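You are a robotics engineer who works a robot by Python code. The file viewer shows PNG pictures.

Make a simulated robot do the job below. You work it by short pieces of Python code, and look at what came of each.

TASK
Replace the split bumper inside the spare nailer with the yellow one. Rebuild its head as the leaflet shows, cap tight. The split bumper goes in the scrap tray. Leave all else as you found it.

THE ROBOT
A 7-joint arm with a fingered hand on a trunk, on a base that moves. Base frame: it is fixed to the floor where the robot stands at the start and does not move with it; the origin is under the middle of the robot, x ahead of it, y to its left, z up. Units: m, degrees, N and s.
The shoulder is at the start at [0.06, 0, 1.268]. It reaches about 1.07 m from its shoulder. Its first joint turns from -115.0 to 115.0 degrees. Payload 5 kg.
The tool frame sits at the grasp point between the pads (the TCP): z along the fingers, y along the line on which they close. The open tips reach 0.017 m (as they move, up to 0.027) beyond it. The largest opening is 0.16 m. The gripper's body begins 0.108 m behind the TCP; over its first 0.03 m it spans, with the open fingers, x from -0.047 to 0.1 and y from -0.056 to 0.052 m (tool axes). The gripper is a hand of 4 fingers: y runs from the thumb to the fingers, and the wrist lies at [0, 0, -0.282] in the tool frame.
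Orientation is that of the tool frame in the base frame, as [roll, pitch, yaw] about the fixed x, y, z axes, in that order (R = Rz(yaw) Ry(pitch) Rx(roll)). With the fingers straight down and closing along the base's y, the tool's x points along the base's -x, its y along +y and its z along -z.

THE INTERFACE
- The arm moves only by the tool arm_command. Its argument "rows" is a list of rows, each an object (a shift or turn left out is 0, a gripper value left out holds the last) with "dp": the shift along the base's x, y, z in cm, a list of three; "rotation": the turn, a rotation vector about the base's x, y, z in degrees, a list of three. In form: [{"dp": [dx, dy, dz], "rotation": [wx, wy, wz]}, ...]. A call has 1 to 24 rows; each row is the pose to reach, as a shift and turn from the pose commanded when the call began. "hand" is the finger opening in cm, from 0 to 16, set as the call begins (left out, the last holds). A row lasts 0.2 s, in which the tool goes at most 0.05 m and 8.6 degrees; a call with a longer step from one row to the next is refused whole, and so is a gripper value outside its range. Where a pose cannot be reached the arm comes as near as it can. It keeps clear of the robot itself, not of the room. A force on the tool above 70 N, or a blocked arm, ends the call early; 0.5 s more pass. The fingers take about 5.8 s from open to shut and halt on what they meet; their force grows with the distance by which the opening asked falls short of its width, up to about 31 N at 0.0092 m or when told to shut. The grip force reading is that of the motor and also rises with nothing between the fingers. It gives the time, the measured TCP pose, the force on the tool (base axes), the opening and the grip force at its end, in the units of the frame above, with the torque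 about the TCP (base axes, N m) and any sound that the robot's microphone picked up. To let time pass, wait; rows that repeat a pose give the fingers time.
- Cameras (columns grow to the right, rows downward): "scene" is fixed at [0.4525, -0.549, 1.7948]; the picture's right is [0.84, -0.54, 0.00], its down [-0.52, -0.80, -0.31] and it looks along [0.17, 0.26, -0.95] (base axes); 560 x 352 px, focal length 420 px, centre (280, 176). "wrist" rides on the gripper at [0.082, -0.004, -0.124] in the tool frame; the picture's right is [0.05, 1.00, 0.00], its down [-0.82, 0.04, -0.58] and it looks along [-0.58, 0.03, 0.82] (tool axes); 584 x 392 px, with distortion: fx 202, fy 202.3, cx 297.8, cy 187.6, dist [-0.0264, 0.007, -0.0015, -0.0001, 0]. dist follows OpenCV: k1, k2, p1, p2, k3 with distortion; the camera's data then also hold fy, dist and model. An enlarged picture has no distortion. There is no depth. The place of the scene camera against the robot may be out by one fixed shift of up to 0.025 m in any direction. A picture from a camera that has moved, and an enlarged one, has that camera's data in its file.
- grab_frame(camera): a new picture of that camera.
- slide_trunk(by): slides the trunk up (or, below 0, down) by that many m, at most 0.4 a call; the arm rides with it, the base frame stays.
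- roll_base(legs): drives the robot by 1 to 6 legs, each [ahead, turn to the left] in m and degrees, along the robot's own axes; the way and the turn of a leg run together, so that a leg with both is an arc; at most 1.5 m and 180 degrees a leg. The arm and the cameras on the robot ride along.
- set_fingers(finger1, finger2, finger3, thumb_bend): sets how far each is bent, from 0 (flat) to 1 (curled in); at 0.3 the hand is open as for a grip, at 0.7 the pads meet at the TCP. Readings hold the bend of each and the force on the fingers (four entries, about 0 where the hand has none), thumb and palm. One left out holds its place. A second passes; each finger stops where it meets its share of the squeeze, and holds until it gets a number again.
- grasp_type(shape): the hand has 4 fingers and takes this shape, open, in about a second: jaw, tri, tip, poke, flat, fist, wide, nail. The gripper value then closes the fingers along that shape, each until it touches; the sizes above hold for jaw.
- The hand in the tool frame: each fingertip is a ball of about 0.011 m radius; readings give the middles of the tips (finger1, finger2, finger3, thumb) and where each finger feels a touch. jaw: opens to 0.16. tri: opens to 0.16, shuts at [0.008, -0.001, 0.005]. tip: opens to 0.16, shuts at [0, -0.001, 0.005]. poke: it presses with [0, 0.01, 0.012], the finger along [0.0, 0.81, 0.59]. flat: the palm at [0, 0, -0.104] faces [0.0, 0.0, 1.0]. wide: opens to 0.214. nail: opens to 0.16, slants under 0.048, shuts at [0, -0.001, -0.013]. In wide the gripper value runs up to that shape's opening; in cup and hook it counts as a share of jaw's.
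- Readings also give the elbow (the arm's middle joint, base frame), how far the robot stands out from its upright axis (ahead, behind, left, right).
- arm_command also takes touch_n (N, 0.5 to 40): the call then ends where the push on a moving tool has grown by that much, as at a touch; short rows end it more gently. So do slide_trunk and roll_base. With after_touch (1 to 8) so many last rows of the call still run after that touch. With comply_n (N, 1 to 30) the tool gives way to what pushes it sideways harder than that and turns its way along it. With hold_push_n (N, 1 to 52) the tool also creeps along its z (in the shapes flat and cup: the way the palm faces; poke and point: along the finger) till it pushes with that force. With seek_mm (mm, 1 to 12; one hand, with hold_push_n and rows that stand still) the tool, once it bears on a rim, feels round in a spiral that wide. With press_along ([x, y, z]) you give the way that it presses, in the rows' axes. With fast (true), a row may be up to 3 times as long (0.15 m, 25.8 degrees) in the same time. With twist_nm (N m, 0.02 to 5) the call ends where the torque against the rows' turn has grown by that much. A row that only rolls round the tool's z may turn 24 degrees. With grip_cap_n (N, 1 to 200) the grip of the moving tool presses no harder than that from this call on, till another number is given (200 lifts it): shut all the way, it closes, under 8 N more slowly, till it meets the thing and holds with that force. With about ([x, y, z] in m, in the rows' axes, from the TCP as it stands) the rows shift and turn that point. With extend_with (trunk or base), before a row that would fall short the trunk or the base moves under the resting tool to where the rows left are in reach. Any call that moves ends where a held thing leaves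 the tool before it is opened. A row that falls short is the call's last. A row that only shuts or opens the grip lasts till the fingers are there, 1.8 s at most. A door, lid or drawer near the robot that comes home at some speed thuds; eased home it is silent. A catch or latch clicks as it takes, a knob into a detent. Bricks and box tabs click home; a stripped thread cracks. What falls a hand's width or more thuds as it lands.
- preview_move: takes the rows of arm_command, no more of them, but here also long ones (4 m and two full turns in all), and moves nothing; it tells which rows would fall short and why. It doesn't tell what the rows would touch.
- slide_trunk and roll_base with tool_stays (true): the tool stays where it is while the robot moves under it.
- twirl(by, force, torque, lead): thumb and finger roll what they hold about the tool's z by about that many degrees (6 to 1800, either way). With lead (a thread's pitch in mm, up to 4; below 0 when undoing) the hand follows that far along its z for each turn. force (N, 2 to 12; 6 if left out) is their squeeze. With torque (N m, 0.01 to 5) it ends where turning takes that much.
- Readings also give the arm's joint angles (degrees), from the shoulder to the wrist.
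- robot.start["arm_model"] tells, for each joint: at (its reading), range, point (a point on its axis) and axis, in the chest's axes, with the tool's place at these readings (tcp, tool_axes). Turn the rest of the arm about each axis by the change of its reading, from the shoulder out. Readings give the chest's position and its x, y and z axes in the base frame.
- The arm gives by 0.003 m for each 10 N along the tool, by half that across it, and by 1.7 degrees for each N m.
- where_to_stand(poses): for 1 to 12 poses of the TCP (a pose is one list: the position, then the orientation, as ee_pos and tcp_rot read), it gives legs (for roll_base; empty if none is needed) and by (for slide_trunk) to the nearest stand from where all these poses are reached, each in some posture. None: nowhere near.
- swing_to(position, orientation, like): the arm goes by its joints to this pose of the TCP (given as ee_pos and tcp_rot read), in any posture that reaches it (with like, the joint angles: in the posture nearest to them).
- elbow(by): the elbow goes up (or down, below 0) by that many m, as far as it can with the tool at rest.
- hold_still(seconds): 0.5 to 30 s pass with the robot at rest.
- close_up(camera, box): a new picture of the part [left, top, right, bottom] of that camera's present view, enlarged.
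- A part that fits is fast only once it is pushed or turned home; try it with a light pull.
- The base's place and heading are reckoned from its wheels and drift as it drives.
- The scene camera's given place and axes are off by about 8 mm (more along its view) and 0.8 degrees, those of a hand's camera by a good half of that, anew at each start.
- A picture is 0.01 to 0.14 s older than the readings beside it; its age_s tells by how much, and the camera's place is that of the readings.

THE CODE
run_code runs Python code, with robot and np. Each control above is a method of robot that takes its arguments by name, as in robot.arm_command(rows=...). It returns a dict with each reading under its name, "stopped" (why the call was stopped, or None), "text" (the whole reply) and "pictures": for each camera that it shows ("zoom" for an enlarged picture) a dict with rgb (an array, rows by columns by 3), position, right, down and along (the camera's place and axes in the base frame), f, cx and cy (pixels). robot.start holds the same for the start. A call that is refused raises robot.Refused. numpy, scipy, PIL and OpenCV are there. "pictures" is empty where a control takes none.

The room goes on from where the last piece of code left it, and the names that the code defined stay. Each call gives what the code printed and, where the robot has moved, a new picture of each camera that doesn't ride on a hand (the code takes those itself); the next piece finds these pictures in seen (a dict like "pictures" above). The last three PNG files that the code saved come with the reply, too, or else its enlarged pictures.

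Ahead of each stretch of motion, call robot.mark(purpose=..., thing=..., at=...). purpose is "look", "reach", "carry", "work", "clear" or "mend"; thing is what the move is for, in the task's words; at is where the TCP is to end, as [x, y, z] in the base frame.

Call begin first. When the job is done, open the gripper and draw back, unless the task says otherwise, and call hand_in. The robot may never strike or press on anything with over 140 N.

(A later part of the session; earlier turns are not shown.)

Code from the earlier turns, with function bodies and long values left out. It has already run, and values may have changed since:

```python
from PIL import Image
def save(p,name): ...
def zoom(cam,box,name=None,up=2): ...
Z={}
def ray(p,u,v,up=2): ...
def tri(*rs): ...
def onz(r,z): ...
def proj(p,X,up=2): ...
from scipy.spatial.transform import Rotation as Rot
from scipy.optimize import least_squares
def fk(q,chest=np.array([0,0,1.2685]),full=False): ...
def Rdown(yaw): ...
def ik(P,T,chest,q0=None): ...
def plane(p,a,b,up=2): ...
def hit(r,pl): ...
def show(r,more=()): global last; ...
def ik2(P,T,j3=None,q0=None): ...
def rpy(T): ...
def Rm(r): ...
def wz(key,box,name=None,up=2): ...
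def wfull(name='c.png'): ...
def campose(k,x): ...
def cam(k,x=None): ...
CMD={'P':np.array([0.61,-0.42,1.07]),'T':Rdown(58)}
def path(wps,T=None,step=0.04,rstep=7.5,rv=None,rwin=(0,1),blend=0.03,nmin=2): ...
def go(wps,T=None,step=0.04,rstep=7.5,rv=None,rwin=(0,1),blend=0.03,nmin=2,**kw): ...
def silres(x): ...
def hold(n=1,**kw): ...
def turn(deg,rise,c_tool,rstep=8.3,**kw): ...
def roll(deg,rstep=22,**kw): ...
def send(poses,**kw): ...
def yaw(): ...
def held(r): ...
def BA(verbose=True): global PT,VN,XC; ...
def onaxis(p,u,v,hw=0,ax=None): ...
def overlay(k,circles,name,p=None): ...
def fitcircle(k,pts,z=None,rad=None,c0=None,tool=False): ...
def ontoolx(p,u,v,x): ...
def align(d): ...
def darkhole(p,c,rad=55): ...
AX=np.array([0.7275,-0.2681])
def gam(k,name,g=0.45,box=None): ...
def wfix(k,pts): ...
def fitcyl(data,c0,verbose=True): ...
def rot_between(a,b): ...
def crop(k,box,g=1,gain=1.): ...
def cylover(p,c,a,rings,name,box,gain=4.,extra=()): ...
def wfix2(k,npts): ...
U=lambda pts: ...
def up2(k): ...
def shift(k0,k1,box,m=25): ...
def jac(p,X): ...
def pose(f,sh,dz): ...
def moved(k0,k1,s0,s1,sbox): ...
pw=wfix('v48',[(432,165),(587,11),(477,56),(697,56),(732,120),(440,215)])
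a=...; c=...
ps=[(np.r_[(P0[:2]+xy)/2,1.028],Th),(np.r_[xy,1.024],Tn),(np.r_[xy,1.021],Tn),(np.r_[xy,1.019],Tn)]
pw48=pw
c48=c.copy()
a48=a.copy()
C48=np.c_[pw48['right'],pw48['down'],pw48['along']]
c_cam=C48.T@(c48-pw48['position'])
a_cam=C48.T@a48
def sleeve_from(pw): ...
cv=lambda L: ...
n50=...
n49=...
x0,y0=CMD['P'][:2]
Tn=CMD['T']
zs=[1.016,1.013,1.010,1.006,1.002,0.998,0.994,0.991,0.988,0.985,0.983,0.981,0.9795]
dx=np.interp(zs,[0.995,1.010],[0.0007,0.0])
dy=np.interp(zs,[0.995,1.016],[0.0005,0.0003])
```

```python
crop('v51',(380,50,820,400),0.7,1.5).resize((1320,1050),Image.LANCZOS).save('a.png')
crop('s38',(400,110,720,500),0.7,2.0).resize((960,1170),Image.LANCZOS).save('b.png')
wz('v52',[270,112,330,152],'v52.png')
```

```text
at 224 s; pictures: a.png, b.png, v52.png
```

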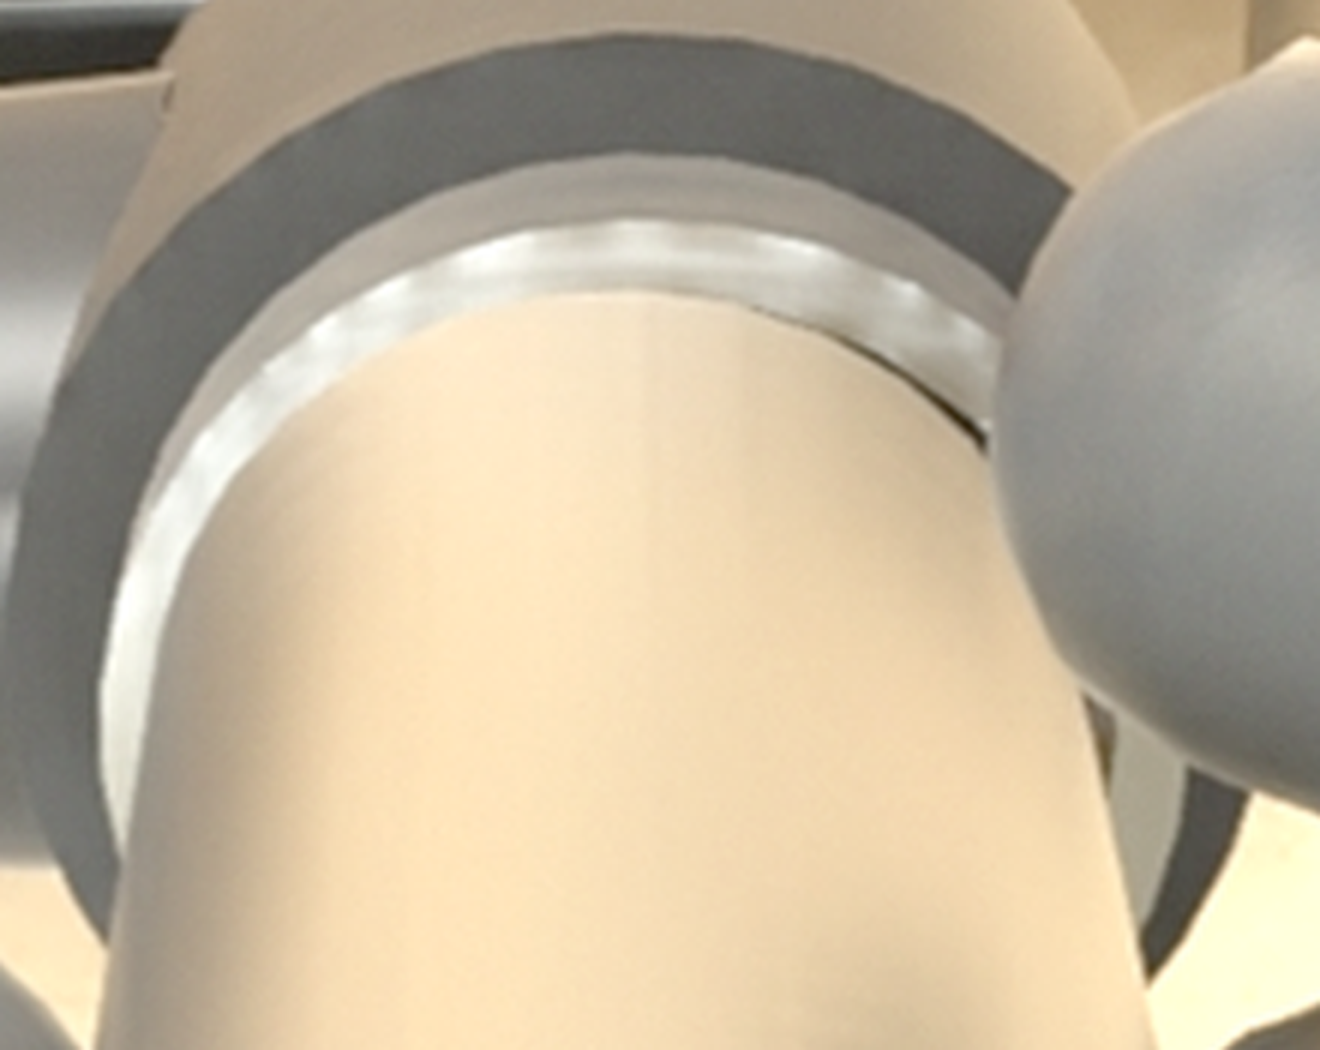

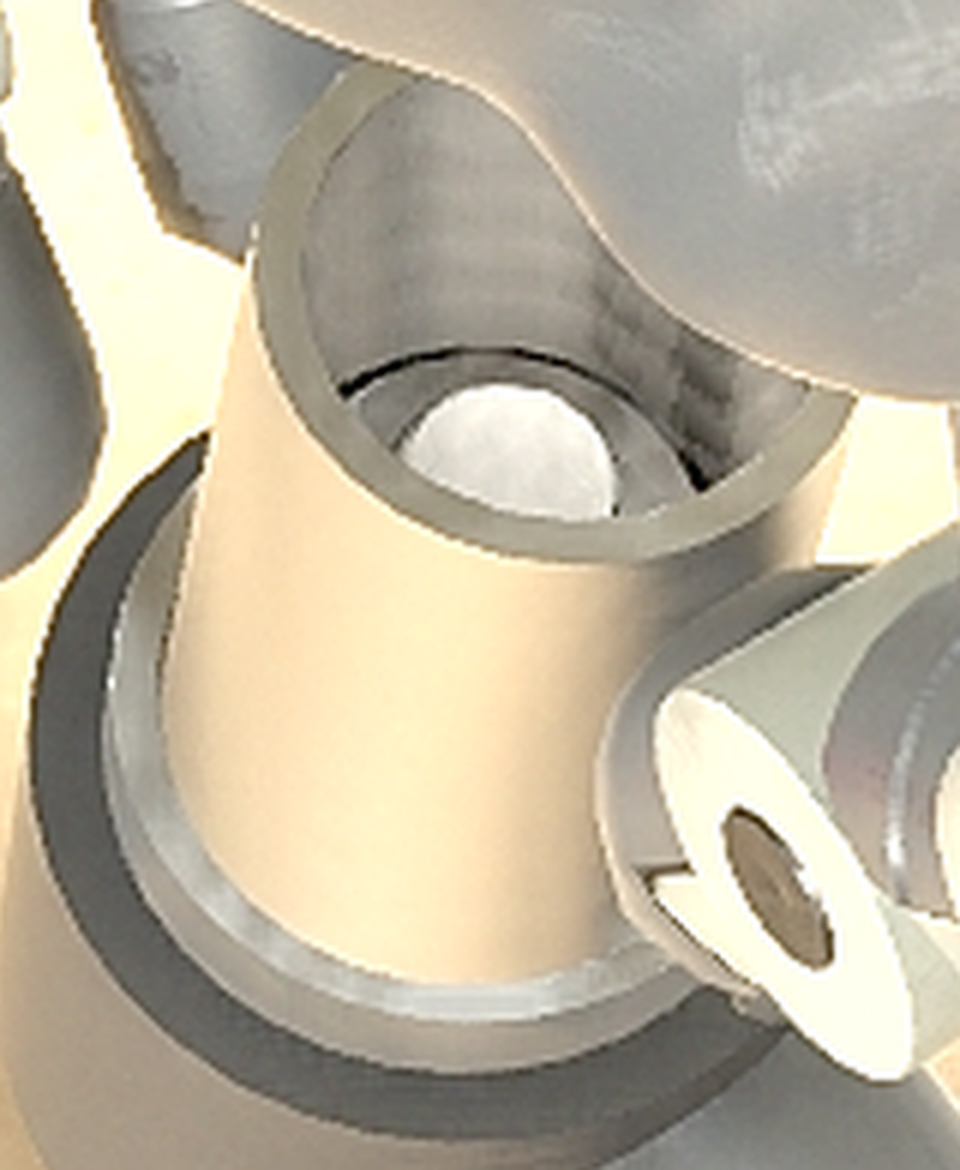

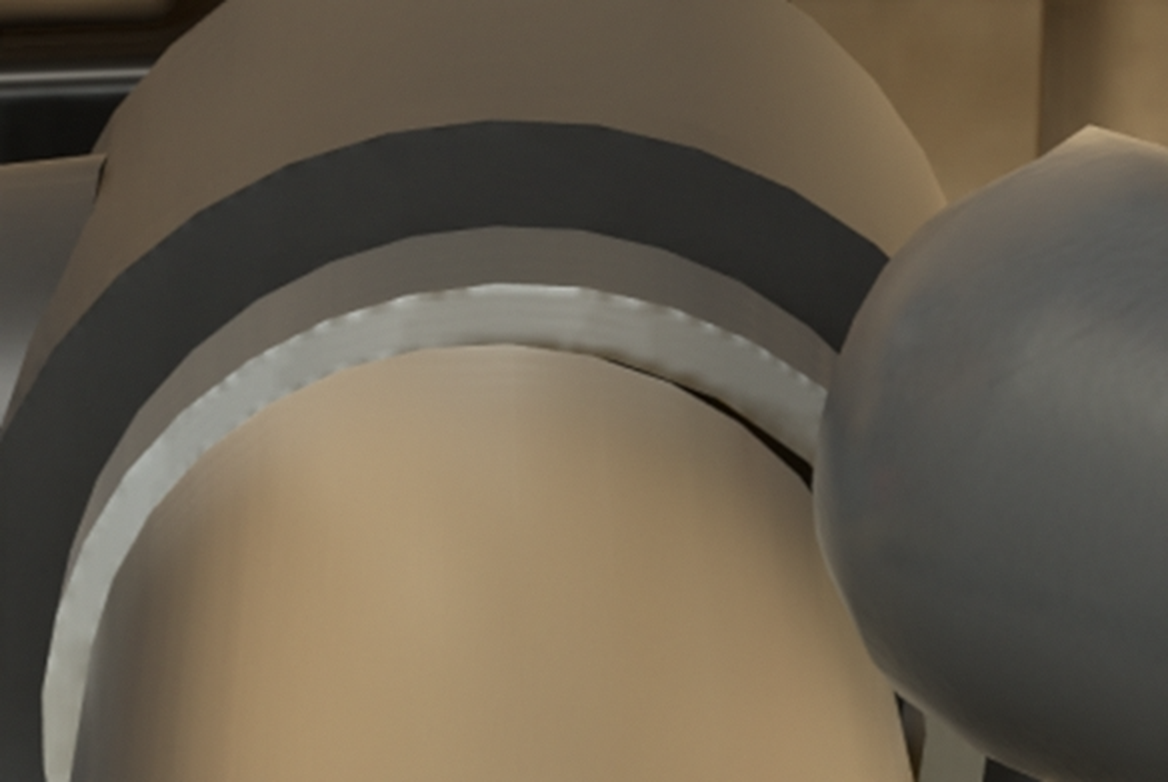

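```python
cv=lambda L:[(380+(u)/3-.5,50+(v)/3-.5) for u,v in L]
n51=cv([(100,720),(110,620),(140,530),(200,435),(310,325),(450,252),(650,218),(820,243),(940,297),(1185,790),(1160,905),(110,830)])
p51=wfix('v51',n51)
top=[(385,585),(400,520),(450,455),(520,421),(595,410),(680,427),(750,472),(795,550),(800,600),(780,665),(720,718),(600,743),(500,727),(430,685),(395,635)]
bot=cv([(190,555),(250,462),(330,385),(440,322),(560,292),(620,289),(750,307),(860,355),(930,405),(980,450)])
c51,a51=fitcyl([(p51,0,0.0185,top),(p51,0.06,0.0185,bot)],np.array([0.727,-0.268,1.002]))
print((c51+0.06*a51).round(4))
# bottom at z=.942
def fc(p,pts,z,rad=None):
    X=np.array([onz(ray(p,u,v),z) for u,v in pts])[:,:2]
    s=least_squares(lambda x:np.linalg.norm(X-x[:2],axis=1)-(rad if rad else x[2]),[*AX,0.018],x_scale=0.001);return s.x.round(4),np.std(s.fun).round(5)
print(fc(p51,bot,0.942),fc(p51,bot,0.942,0.0185),fc(p51,top,1.002),fc(p51,cv([(750,303),(850,340),(940,395),(985,432),(1113,730),(1110,790)]),0.942,0.019))
```

```text
neck r 0.0223 off [-0.0015  0.0004  0.    ]
ref [ 0.7273 -0.2689  1.0034] axis [-0.022 -0.006 -1.   ] rms mm 0.26
[ 0.726  -0.2693  0.9434]
(array([ 0.7268, -0.2693,  0.0187]), np.float64(6e-05)) (array([ 0.7265, -0.2694,  0.018 ]), np.float64(8e-05)) (array([ 0.7283, -0.2688,  0.0186]), np.float64(0.00034)) (array([ 0.7273, -0.2682,  0.018 ]), np.float64(9e-05))
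at 224 s; pictures: none, as the robot has not moved
```

```python
x0,y0,z0=CMD['P'];Tn=CMD['T']
x1,y1=x0+0.0009,y0+0.0013
ps=[(np.array(p),Tn) for p in [(x0+0.0004,y0+0.0006,0.9918),(x1,y1,0.9918),(x1,y1,0.9912),(x1,y1,0.990),(x1,y1,0.9885),(x1,y1,0.987),(x1-0.0002,y1,0.9855),(x1-0.0004,y1,0.984),(x1-0.0006,y1,0.9825),(x1-0.0006,y1,0.981),(x1-0.0006,y1,0.980),(x1-0.0006,y1,0.979)]]
r=send(ps,touch_n=3)
wz('v53',[235,110,355,215],'v53.png')
Z['s39']=zoom('scene',[272,98,365,157],'s39.png')
wz('v54',[270,112,330,152],'v54.png')
```

```text
{'clock': 226.5, 'stopped': "stopped in row 8: the force on the tool changed by as much as was asked; the commanded pose now lies on the row's line, as far along as the tool got", 'ee_pos': [0.7298, -0.2697, 0.9871], 'tcp_rot': [179.1, -0.9, 179.8], 'ft_force': [-0.5, -0.6, 0.7], 'torque': [0.01, -0.02, 0.0], 'opening': 0.028, 'grip_force': 7.2, 'finger forces': [0.1, 6.2, 0.0, 0.1, 6.7, 0.0], 'joint angles': [6.9, 33.3, 58.1, 106.1, -51.0, 70.3, -90.2], 'elbow': [0.3917, -0.3725, 1.4411]}
  > fingertips: [[0.0301, 0.0205, 0.0048], [-0.0002, 0.0269, 0.0075], [-0.0304, 0.0208, 0.0047], [0.0003, -0.0276, 0.0038]]
  > touch: [-, [0.001, 0.0192, 0.0062], -, [-0.0007, -0.0157, 0.0045]]
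  > joints allow a turn about the tool's z of: [290.0, -90.0]
  cmd [ 0.727  -0.2701  0.9875] yaw 0.0
at 226 s; pictures: scene, v53.png, s39.png, v54.png
```

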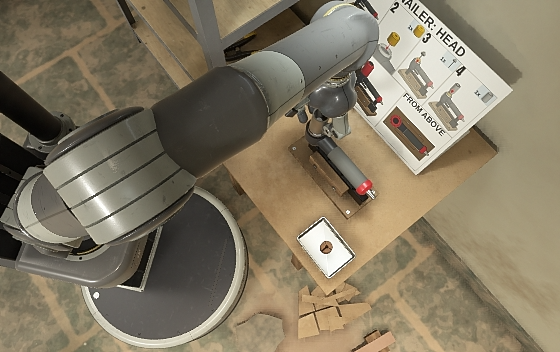

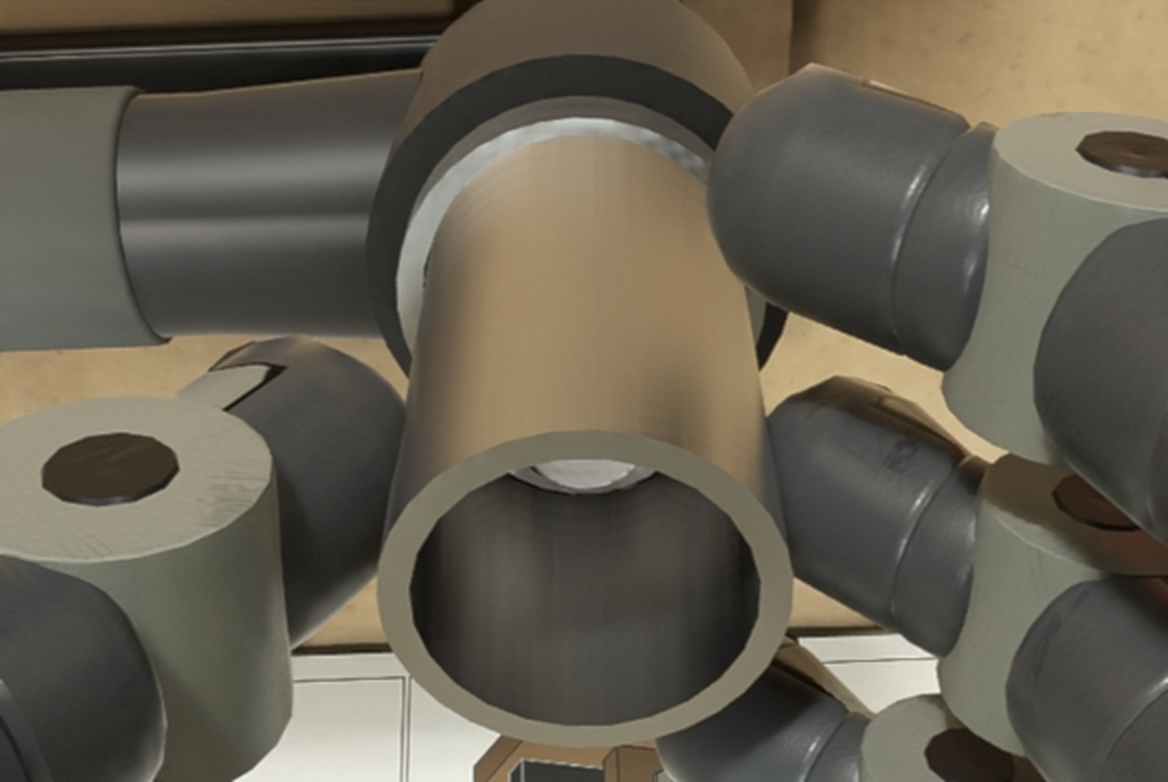

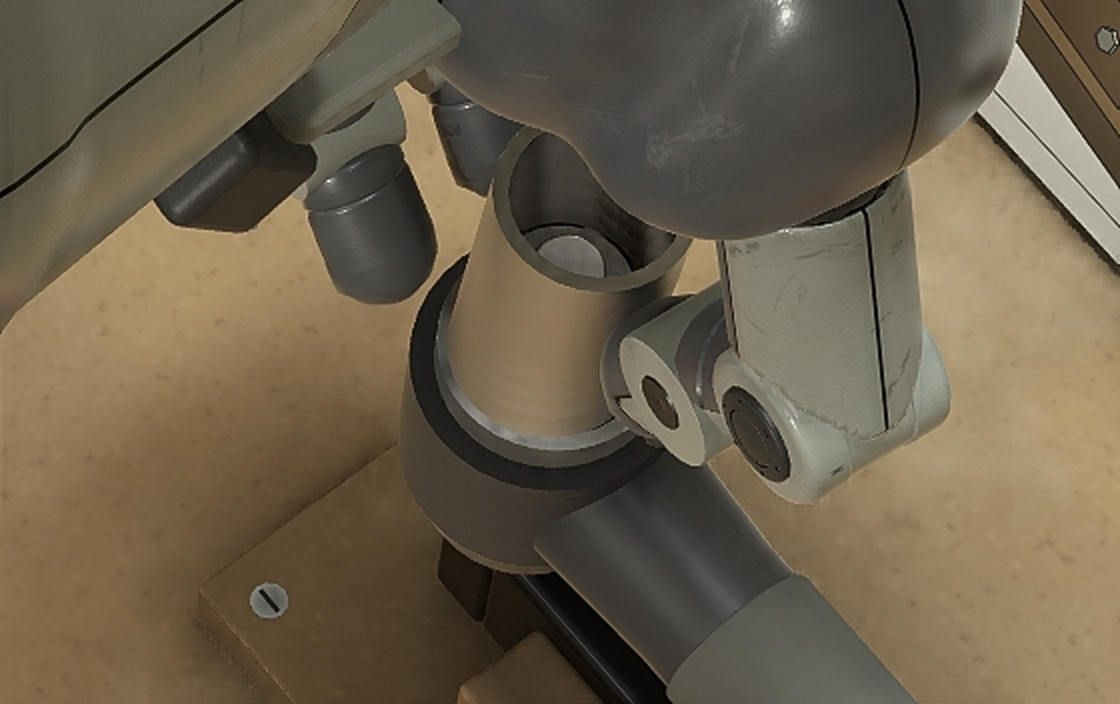

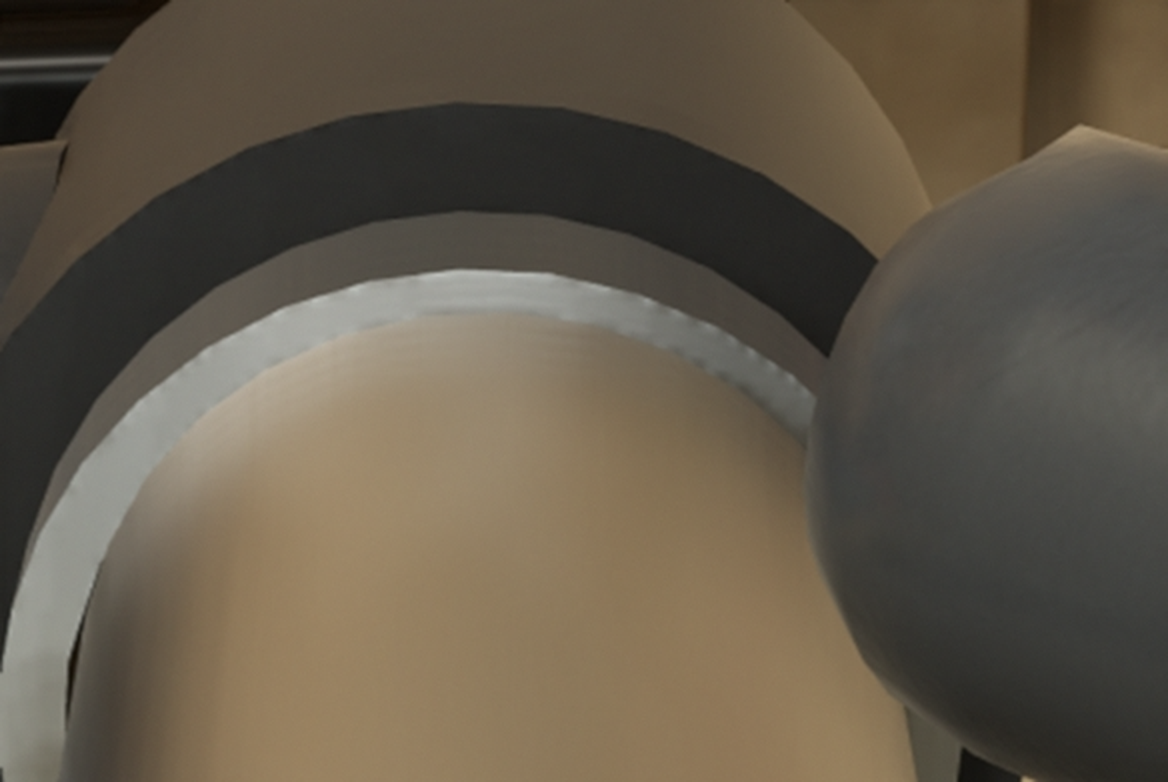

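```python
n54=[(2,670),(12,610),(40,530),(110,432),(205,350),(320,295),(450,270),(550,273),(660,301),(760,350),(810,392),(960,750)]
p54=wfix('v54',n54);off=p54['position']-cam('v54')['position']
p53=cam('v53');p53['position']=p53['position']+off
top=[(378,590),(392,532),(440,475),(510,441),(590,429),(675,445),(745,490),(785,555),(792,605),(772,668),(710,722),(590,746),(490,729),(420,686),(388,640)]
bot=[(105,555),(150,475),(215,405),(300,352),(400,320),(480,311),(580,323),(680,355),(750,398),(800,442)]
c53,a53=fitcyl([(p53,0,0.0185,top),(p54,0.06,0.0185,bot)],np.array([0.727,-0.268,1.002]))
print((c53+0.06*a53).round(4),(c53+0.043*a53).round(4), (c51+0.043*a51).round(4))
print(fc(p54,bot,0.942),fc(p54,bot,0.942,0.0185),fc(p53,top,1.002))
print('cam moved',(p53['position']-p51['position']).round(4))
```

```text
neck r 0.022 off [-0.0014 -0.0003  0.    ]
ref [ 0.7305 -0.2678  0.9993] axis [-0.074 -0.    -0.997] rms mm 0.19
[ 0.7261 -0.2678  0.9395] [ 0.7274 -0.2678  0.9565] [ 0.7263 -0.2692  0.9604]
(array([ 0.7261, -0.2678,  0.0188]), np.float64(5e-05)) (array([ 0.7258, -0.2679,  0.018 ]), np.float64(8e-05)) (array([ 0.7285, -0.2678,  0.0176]), np.float64(0.00045))
cam moved [ 0.002   0.0019 -0.0038]
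at 226 s; pictures: none, as the robot has not moved
```

```python
crop('s39',(400,110,720,500),0.8,1.4).resize((960,1170),Image.LANCZOS).save('b.png')
print(Z['s39']['position'],Z['s39']['f'],Z['s39']['cx'],Z['s39']['cy'])
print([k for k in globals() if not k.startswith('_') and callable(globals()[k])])
```

```text
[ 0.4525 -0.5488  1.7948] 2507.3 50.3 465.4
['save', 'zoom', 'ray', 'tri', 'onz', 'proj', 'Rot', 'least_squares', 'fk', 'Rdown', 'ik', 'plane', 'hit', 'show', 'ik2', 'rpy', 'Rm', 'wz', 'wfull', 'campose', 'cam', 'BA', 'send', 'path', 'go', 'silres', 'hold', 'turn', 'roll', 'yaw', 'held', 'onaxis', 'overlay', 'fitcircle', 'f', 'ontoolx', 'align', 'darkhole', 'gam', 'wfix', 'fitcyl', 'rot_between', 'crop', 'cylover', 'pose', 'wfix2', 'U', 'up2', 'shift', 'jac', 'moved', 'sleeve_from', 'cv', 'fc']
at 226 s; pictures: b.png
```

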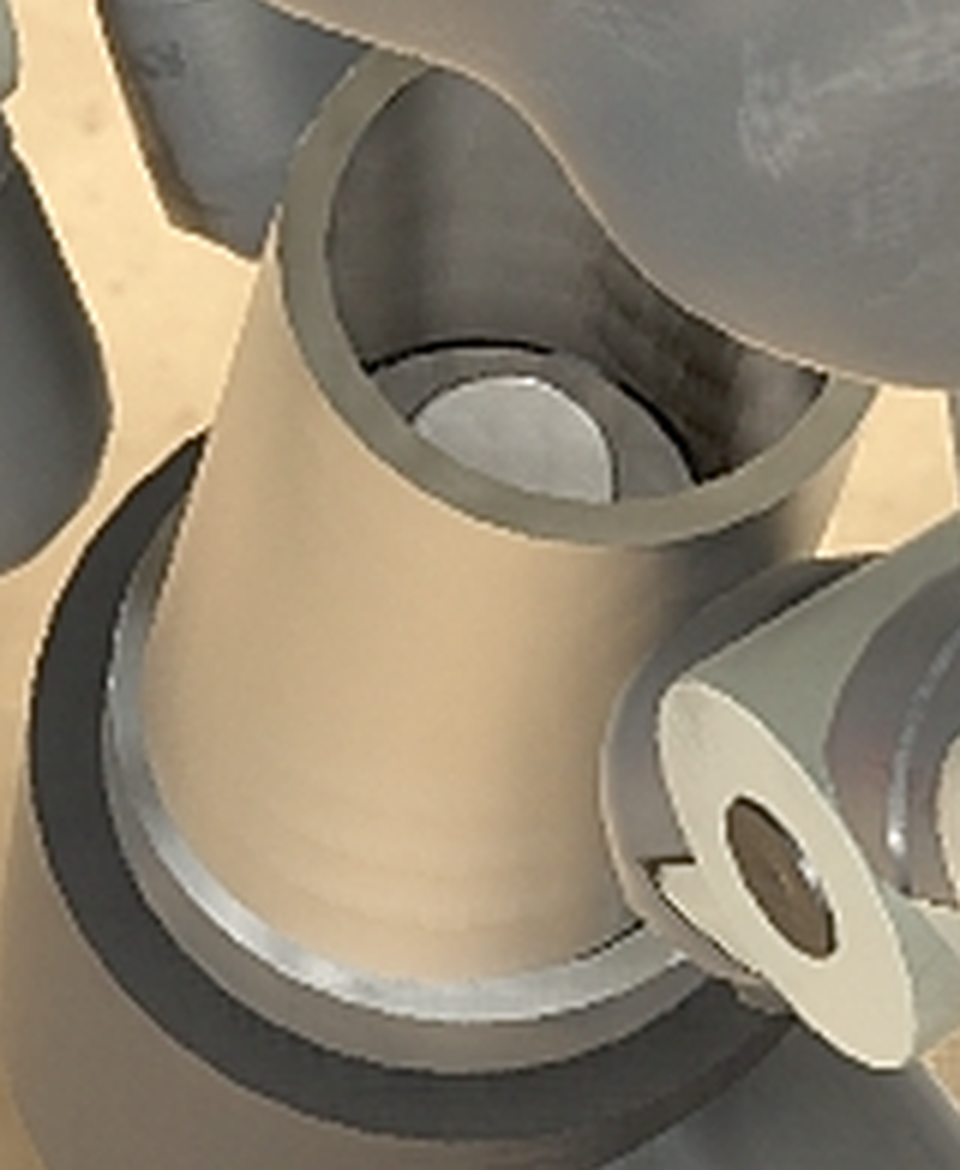

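```python
cs=lambda L:[(400+(u)/3-.5,110+(v)/3-.5) for u,v in L]
ns=cs([(108,700),(120,610),(150,540),(185,495),(125,800),(170,880),(240,955),(340,1005),(450,1022),(560,1013),(680,960)])
pS=dict(Z['s39']);f_,_=fc(pS,ns,0.942);print(f_,_)
offS=np.r_[AX-f_[:2],0];pS['position']=np.array(pS['position'])+offS
tS=cs([(278,230),(290,160),(320,100),(360,57),(292,330),(335,410),(410,478),(510,528),(630,548),(740,527),(820,473),(872,395)])
bS=cs([(142,710),(160,800),(210,880),(280,935),(370,972),(470,982),(580,957),(640,922)])
c53,a53=fitcyl([(p53,0,0.0185,top),(p54,0.06,0.0185,bot),(pS,0,0.0185,tS),(pS,0.06,0.0185,bS)],np.array([0.727,-0.268,1.002]))
print((c53+0.06*a53).round(4))
print(fc(pS,tS,1.0008),fc(pS,bS,0.942,0.0185))
```

```text
[ 0.7389 -0.2622  0.0218] 0.00012
ref [ 0.731  -0.268   0.9988] axis [-0.074  0.011 -0.997] rms mm 0.31
[ 0.7265 -0.2673  0.939 ]
(array([ 0.731 , -0.2687,  0.0187]), np.float64(0.00026)) (array([ 0.7263, -0.268 ,  0.018 ]), np.float64(0.0001))
at 226 s; pictures: none, as the robot has not moved
```

```python
a_=np.array([-0.074,0.004,-1]);a_/=np.linalg.norm(a_)
rv=Rot.from_matrix(rot_between(a_,np.array([0,0,-1.]))).as_rotvec()
P0=CMD['P'].copy();T0=CMD['T'].copy();d=np.array([-0.0015,0,0.0025])
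robot.mark(purpose='mend',thing='sleeve (cylinder) of the nailer head',at=(P0+d).round(4).tolist())
ps=[(P0+d*np.array([u,u,w]),Rot.from_rotvec(rv*u).as_matrix()@T0) for u,w in ((0.2,0.5),(0.6,0.9),(1,1))]
r=send(ps,touch_n=4)
wz('v55',[235,110,355,215],'v55.png')
Z['s40']=zoom('scene',[272,98,365,157])
crop('s40',(400,110,720,500),0.8,1.4).resize((960,1170),Image.LANCZOS).save('b.png')
wz('v56',[265,112,335,159],'v56.png')
```

```text
{'clock': 227.6, 'stopped': None, 'ee_pos': [0.7281, -0.2694, 0.9901], 'tcp_rot': [179.2, 3.1, 179.8], 'ft_force': [0.2, -0.3, -1.3], 'torque': [-0.01, 0.06, -0.03], 'opening': 0.028, 'grip_force': 7.3, 'finger forces': [0.1, 6.2, 0.0, 0.0, 6.2, 0.0], 'joint angles': [10.3, 30.8, 60.3, 110.0, -49.2, 63.9, -87.7], 'elbow': [0.3758, -0.3713, 1.454]}
  > fingertips: [[0.0301, 0.0205, 0.0048], [-0.0002, 0.0269, 0.0075], [-0.0304, 0.0208, 0.0047], [0.0003, -0.0276, 0.0038]]
  > touch: [-, [0.0007, 0.0196, 0.0052], -, [-0.0006, -0.0167, 0.0041]]
  > joints allow a turn about the tool's z of: [290.0, -90.0]
  cmd [ 0.7255 -0.2701  0.99  ] yaw 0.0
at 228 s; pictures: scene, v55.png, b.png, v56.png
```

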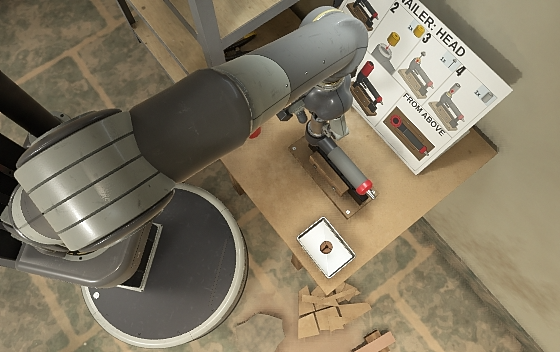

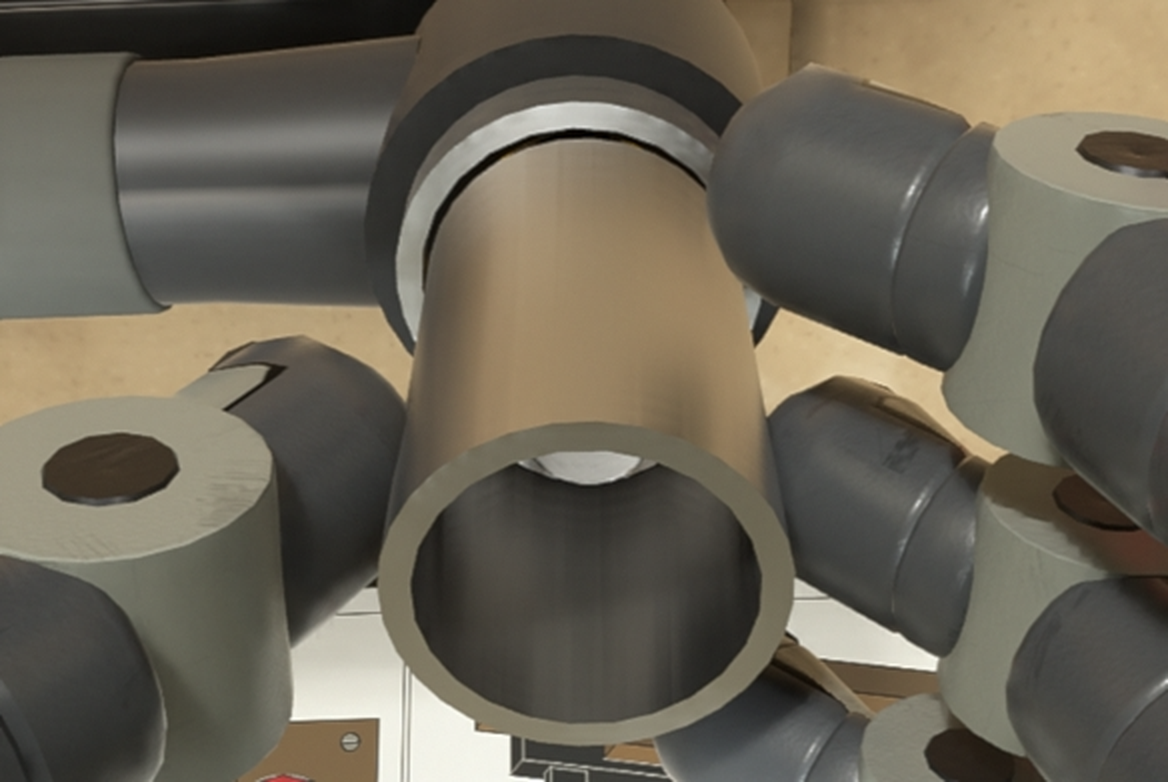

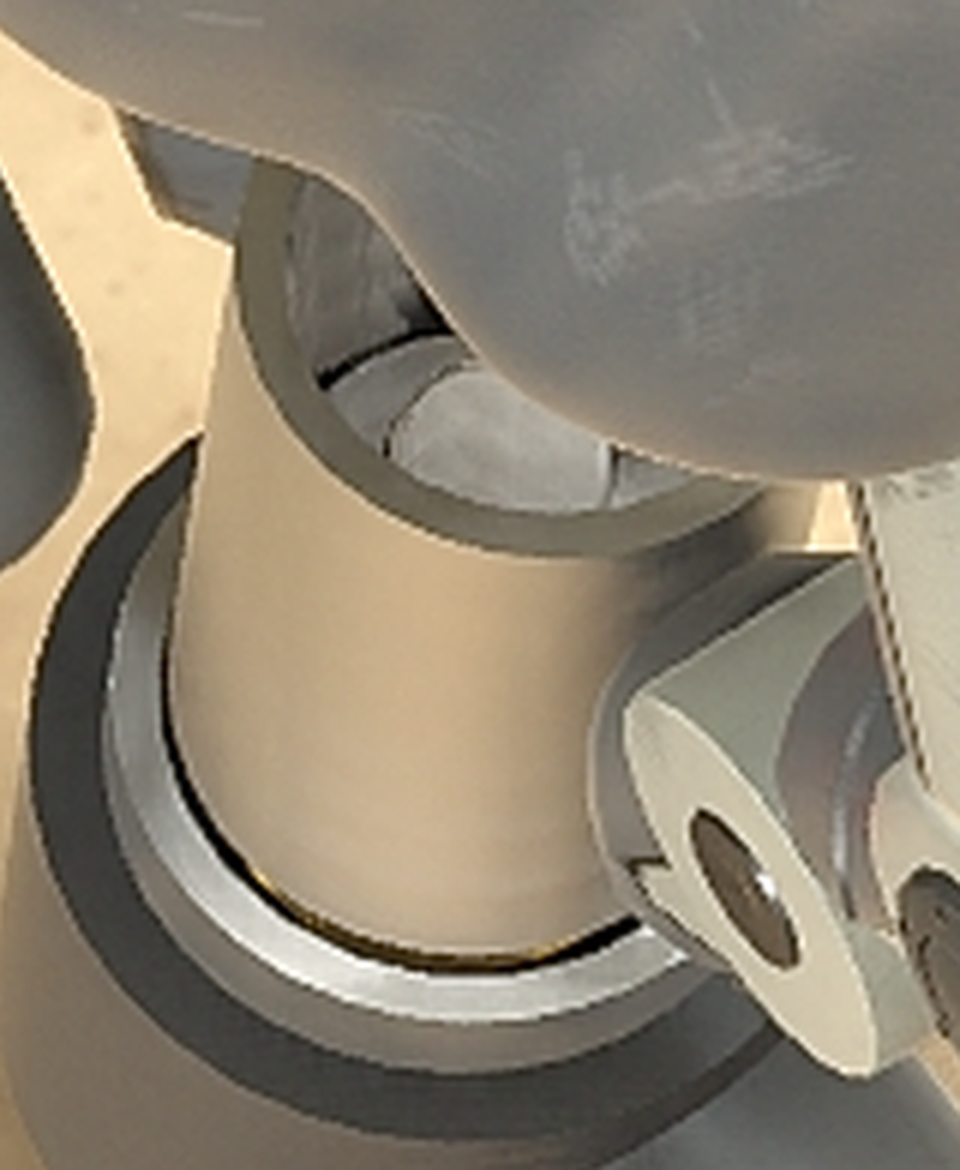

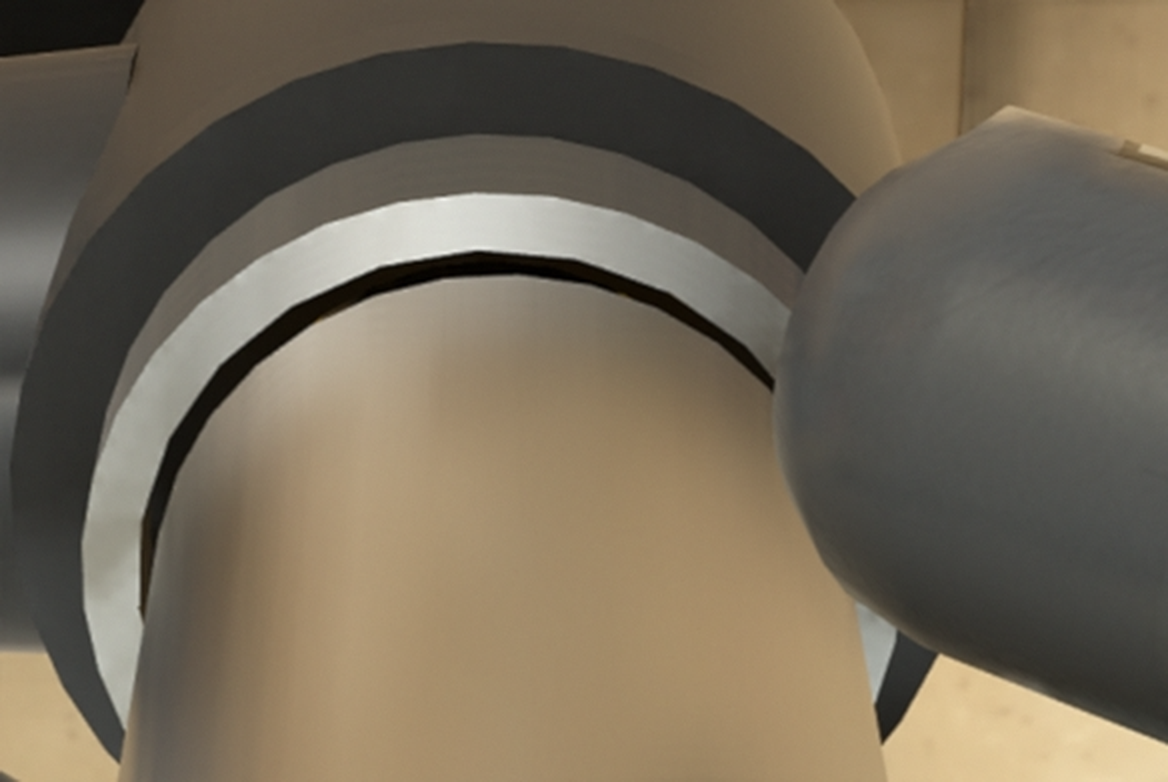

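```python
n56=[(82,545),(92,475),(118,410),(160,345),(222,285),(300,238),(380,206),(470,193),(555,196),(640,218),(715,255),(785,310),(895,635),(876,700),(97,672),(122,727)]
p56=wfix('v56',n56);off=p56['position']-cam('v56')['position']
p55=cam('v55');p55['position']=p55['position']+off
top=[(379,585),(392,528),(440,468),(510,433),(595,421),(675,436),(745,482),(787,550),(794,600),(774,665),(712,720),(590,745),(490,728),(420,684),(388,637)]
bot=[(158,545),(180,470),(215,410),(260,362),(320,320),(410,286),(500,275),(600,287),(680,320),(740,360),(770,390)]
pS=dict(Z['s40']);pS['position']=np.array(pS['position'])+offS
tS=cs([(235,260),(243,195),(245,335),(290,420),(365,492),(470,543),(580,558),(690,535),(760,492)])
bS=cs([(168,680),(185,770),(250,870),(350,933),(460,955),(560,942),(632,915)])
c55,a55=fitcyl([(p55,0,0.0185,top),(p56,0.06,0.0185,bot),(pS,0,0.0185,tS),(pS,0.06,0.0185,bS)],np.array([0.727,-0.268,1.002]))
print((c55+0.06*a55).round(4))
for z in (0.942,0.943,0.944):print(z,fc(p56,bot,z,0.0185),fc(pS,bS,z,0.0185),fc(p55,top,z+0.06),fc(pS,tS,z+0.06,0.0185))
inn=[(141,600),(142,525),(168,440),(220,365),(295,305),(385,266),(480,251),(580,260),(670,292),(745,345)]
print(fc(p56,inn,0.942))
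```

```text
neck r 0.0221 off [-0.0007  0.0003  0.    ]
ref [ 0.728  -0.2677  1.0011] axis [ 0.012  0.008 -1.   ] rms mm 0.33
[ 0.7287 -0.2673  0.9411]
0.942 (array([ 0.728 , -0.2676,  0.018 ]), np.float64(5e-05)) (array([ 0.7286, -0.2672,  0.018 ]), np.float64(8e-05)) (array([ 0.7272, -0.2675,  0.0186]), np.float64(0.00026)) (array([ 0.7278, -0.2685,  0.018 ]), np.float64(0.00013))
0.943 (array([ 0.7276, -0.2676,  0.018 ]), np.float64(4e-05)) (array([ 0.7283, -0.2676,  0.018 ]), np.float64(9e-05)) (array([ 0.7263, -0.2675,  0.0184]), np.float64(0.00026)) (array([ 0.7275, -0.2688,  0.018 ]), np.float64(9e-05))
0.944 (array([ 0.7273, -0.2676,  0.018 ]), np.float64(3e-05)) (array([ 0.728 , -0.2679,  0.018 ]), np.float64(0.0001)) (array([ 0.7255, -0.2676,  0.0183]), np.float64(0.00025)) (array([ 0.7272, -0.2692,  0.018 ]), np.float64(0.0001))
(array([ 0.7274, -0.268 ,  0.0191]), np.float64(3e-05))
at 228 s; pictures: none, as the robot has not moved
```

```python
x0,y0,z0=CMD['P'];Tn=CMD['T']
x1,y1=x0-0.0003,y0-0.0002
robot.mark(purpose='carry',thing='sleeve (cylinder) of the nailer head',at=[x1,y1,0.981])
ps=[(np.array([x1,y1,z]),Tn) for z in (0.990,0.9892,0.988,0.9865,0.985,0.9835,0.982,0.981,0.980,0.979,0.978,0.977)]
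r=send(ps,touch_n=3)
wz('v57',[235,110,355,215],'v57.png')
Z['s41']=zoom('scene',[272,98,365,157],'s41.png')
wz('v58',[265,112,335,159],'v58.png')
```

```text
{'clock': 230.4, 'stopped': "stopped in row 12: the force on the tool changed by as much as was asked; the commanded pose now lies on the row's line, as far along as the tool got", 'ee_pos': [0.7275, -0.2695, 0.9802], 'tcp_rot': [179.2, 3.3, 179.9], 'ft_force': [0.1, -0.4, 0.8], 'torque': [0.0, 0.0, 0.02], 'opening': 0.028, 'grip_force': 7.2, 'finger forces': [0.1, 6.5, 0.0, 0.1, 6.6, 0.1], 'joint angles': [9.9, 31.3, 59.5, 110.8, -49.7, 62.4, -86.7], 'elbow': [0.3769, -0.374, 1.4488]}
  > fingertips: [[0.0301, 0.0205, 0.0048], [-0.0002, 0.0269, 0.0075], [-0.0304, 0.0208, 0.0047], [0.0003, -0.0276, 0.0038]]
  > touch: [-, [0.0014, 0.0194, 0.0059], -, [-0.0008, -0.016, 0.0043]]
  > joints allow a turn about the tool's z of: [290.0, -90.0]
  cmd [ 0.7252 -0.2703  0.9802] yaw 0.0
at 230 s; pictures: scene, v57.png, s41.png, v58.png
```

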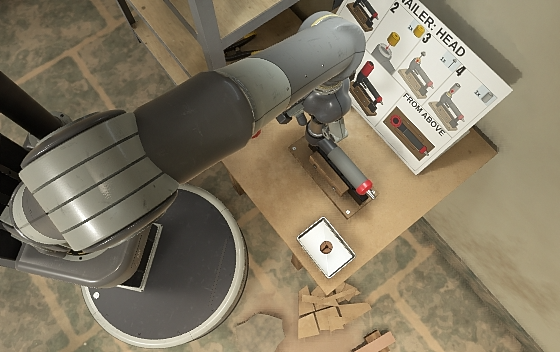

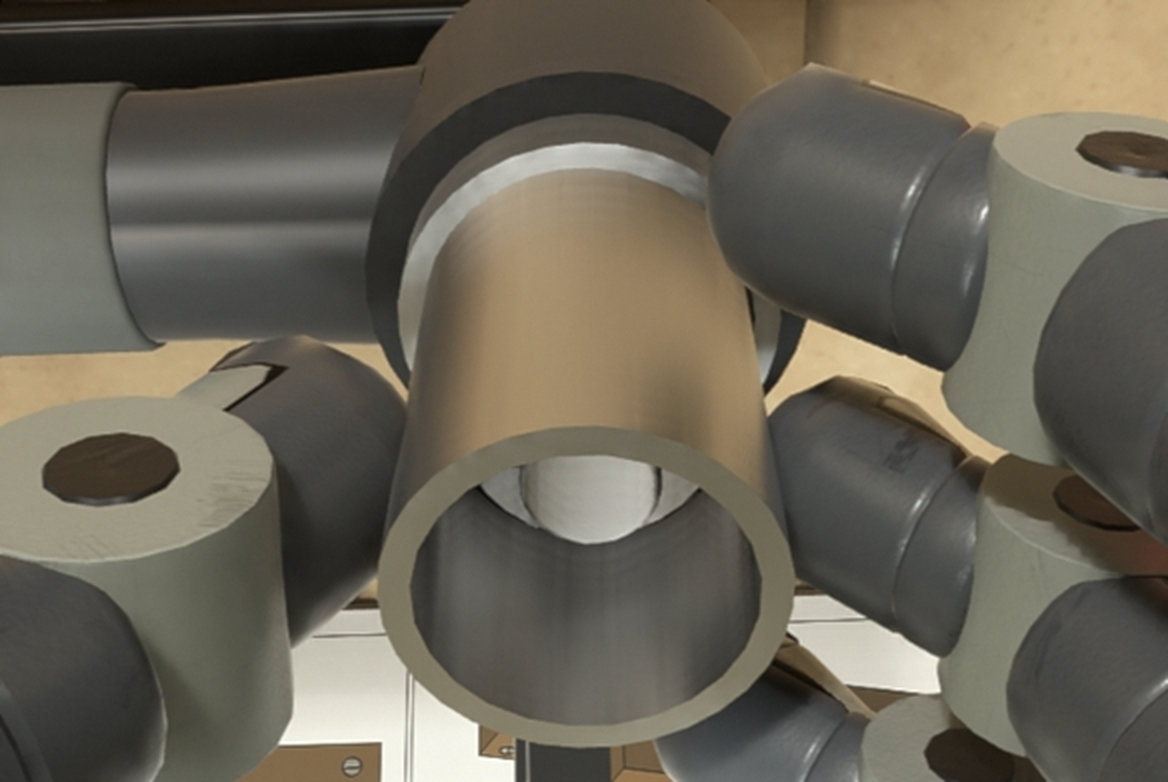

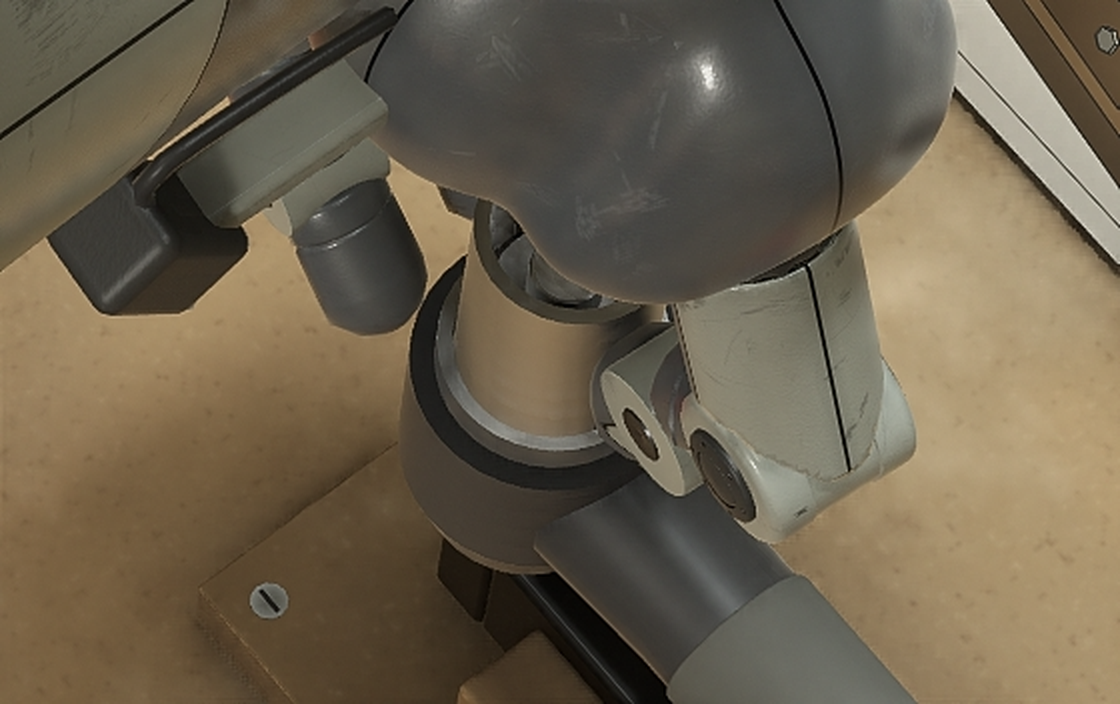

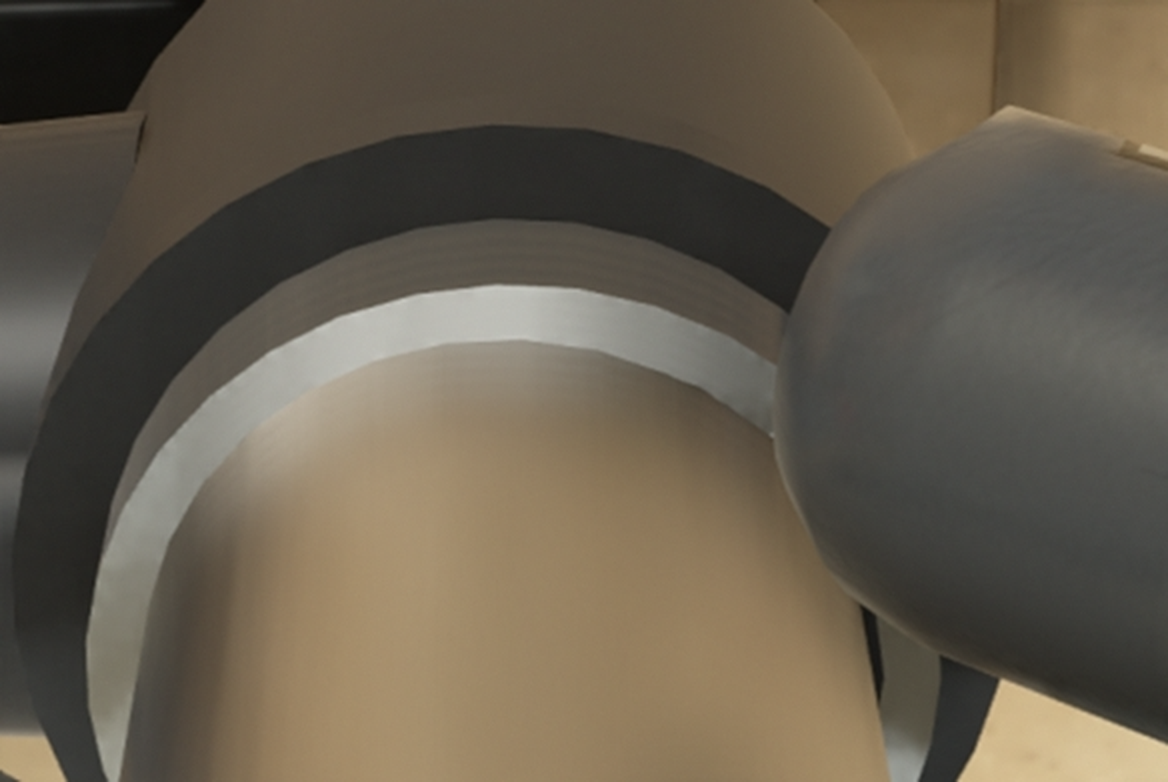

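```python
for yw in (52,70,80):
    ps=path([[0.7252,-0.2703,1.045],[0.624,-0.136,1.0],[0.624,-0.136,0.915]],Rdown(yw),0.04,7.5,None,(0.15,0.95),0.03,2)
    rows=[{'dp':((P-CMD['P'])*100).tolist(),'rotation':Rot.from_matrix(T@CMD['T'].T).as_rotvec(degrees=True).tolist()} for P,T in ps]
    rows.append({'dp':((np.array([0.624,-0.136,0.846])-CMD['P'])*100).tolist(),'rotation':rows[-1]['rotation']})
    print(yw,len(rows),robot.preview_move(rows=rows)['text'])
print(np.array([p for p,_ in ps]).round(3))
```

```text
52 11 every row is in reach
fingertips at the last pose, as now bent (base frame): [[0.59, -0.146, 0.84], [0.604, -0.119, 0.838], [0.627, -0.099, 0.84], [0.647, -0.152, 0.841]]
70 14 every row is in reach
fingertips at the last pose, as now bent (base frame): [[0.595, -0.156, 0.84], [0.6, -0.126, 0.838], [0.616, -0.1, 0.84], [0.651, -0.144, 0.841]]
80 16 every row is in reach
fingertips at the last pose, as now bent (base frame): [[0.6, -0.161, 0.84], [0.599, -0.13, 0.838], [0.61, -0.102, 0.84], [0.652, -0.14, 0.841]]
[[ 0.725 -0.27   0.99 ]
 [ 0.725 -0.27   1.01 ]
 [ 0.723 -0.267  1.031]
 [ 0.711 -0.252  1.038]
 [ 0.699 -0.235  1.033]
 [ 0.686 -0.218  1.028]
 [ 0.673 -0.201  1.022]
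 [ 0.66  -0.184  1.016]
 [ 0.648 -0.167  1.011]
 [ 0.635 -0.151  1.004]
 [ 0.626 -0.139  0.988]
 [ 0.624 -0.136  0.967]
 [ 0.624 -0.136  0.945]
 [ 0.624 -0.136  0.925]
 [ 0.624 -0.136  0.915]]
at 230 s; pictures: scene
```

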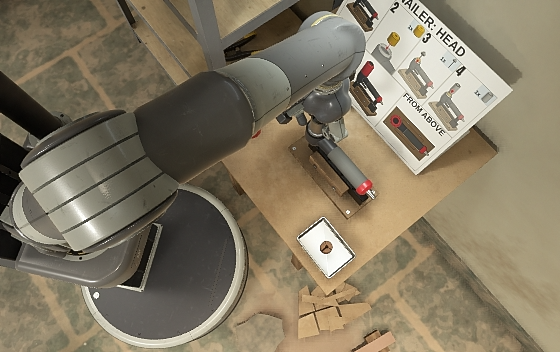

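```python
robot.mark(purpose='clear',thing='sleeve (cylinder) of the nailer head',at=[0.7252,-0.2703,1.04])
r=hold(1,hand=5.0)
robot.mark(purpose='reach',thing='cap of the nailer',at=[0.624,-0.136,0.846])
r=go([[0.7252,-0.2703,1.052],[0.624,-0.136,1.005],[0.624,-0.136,0.905]],Rdown(52),rwin=(0.15,0.9),hand=8.0,grip_cap_n=200)
wz('c1',[225,60,365,210],'c1.png')
Z['s42']=zoom('scene',[272,98,365,157],'s42.png')
Z['leaf9']=zoom('scene',[330,0,520,180],'leaf.png')
```

```text
{'clock': 231.8, 'stopped': None, 'ee_pos': [0.7276, -0.2694, 0.9799], 'tcp_rot': [179.2, 3.3, 179.9], 'ft_force': [0.9, -0.7, -0.1], 'torque': [0.02, 0.01, -0.03], 'opening': 0.049, 'grip_force': 0.0, 'finger forces': [0.1, 0.0, 0.1, 0.0, 0.0, 0.1], 'joint angles': [9.8, 31.3, 59.5, 110.8, -49.8, 62.4, -86.6], 'elbow': [0.3769, -0.374, 1.4488]}
  > mean force: [0.09, -0.03, 0.45]
  > fingertips: [[0.03, 0.0342, 0.0056], [0.0004, 0.0364, 0.0075], [-0.0302, 0.0351, 0.0059], [0.0006, -0.0372, 0.0045]]
  > joints allow a turn about the tool's z of: [290.0, -90.0]
  cmd [ 0.7252 -0.2703  0.9802] yaw 0.0
{'clock': 234.5, 'stopped': None, 'ee_pos': [0.6252, -0.1373, 0.9058], 'tcp_rot': [-179.7, -0.2, -128.3], 'ft_force': [-0.5, -0.1, 0.1], 'torque': [-0.02, -0.02, -0.03], 'opening': 0.0787, 'grip_force': 0.1, 'finger forces': [0.0, 0.0, 0.0, 0.0, 0.0, 0.0], 'joint angles': [-0.8, 33.3, 63.9, 128.0, -58.4, 53.0, -105.8], 'elbow': [0.4104, -0.3472, 1.4455]}
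  > fingertips: [[0.03, 0.05, 0.0064], [-0.0001, 0.0505, 0.006], [-0.0304, 0.05, 0.0058], [-0.0011, -0.0522, 0.0045]]
  > joints allow a turn about the tool's z of: [350.0, -70.0]
  cmd [ 0.624 -0.136  0.905] yaw 52.0
at 234 s; pictures: scene, c1.png, s42.png, leaf.png
```

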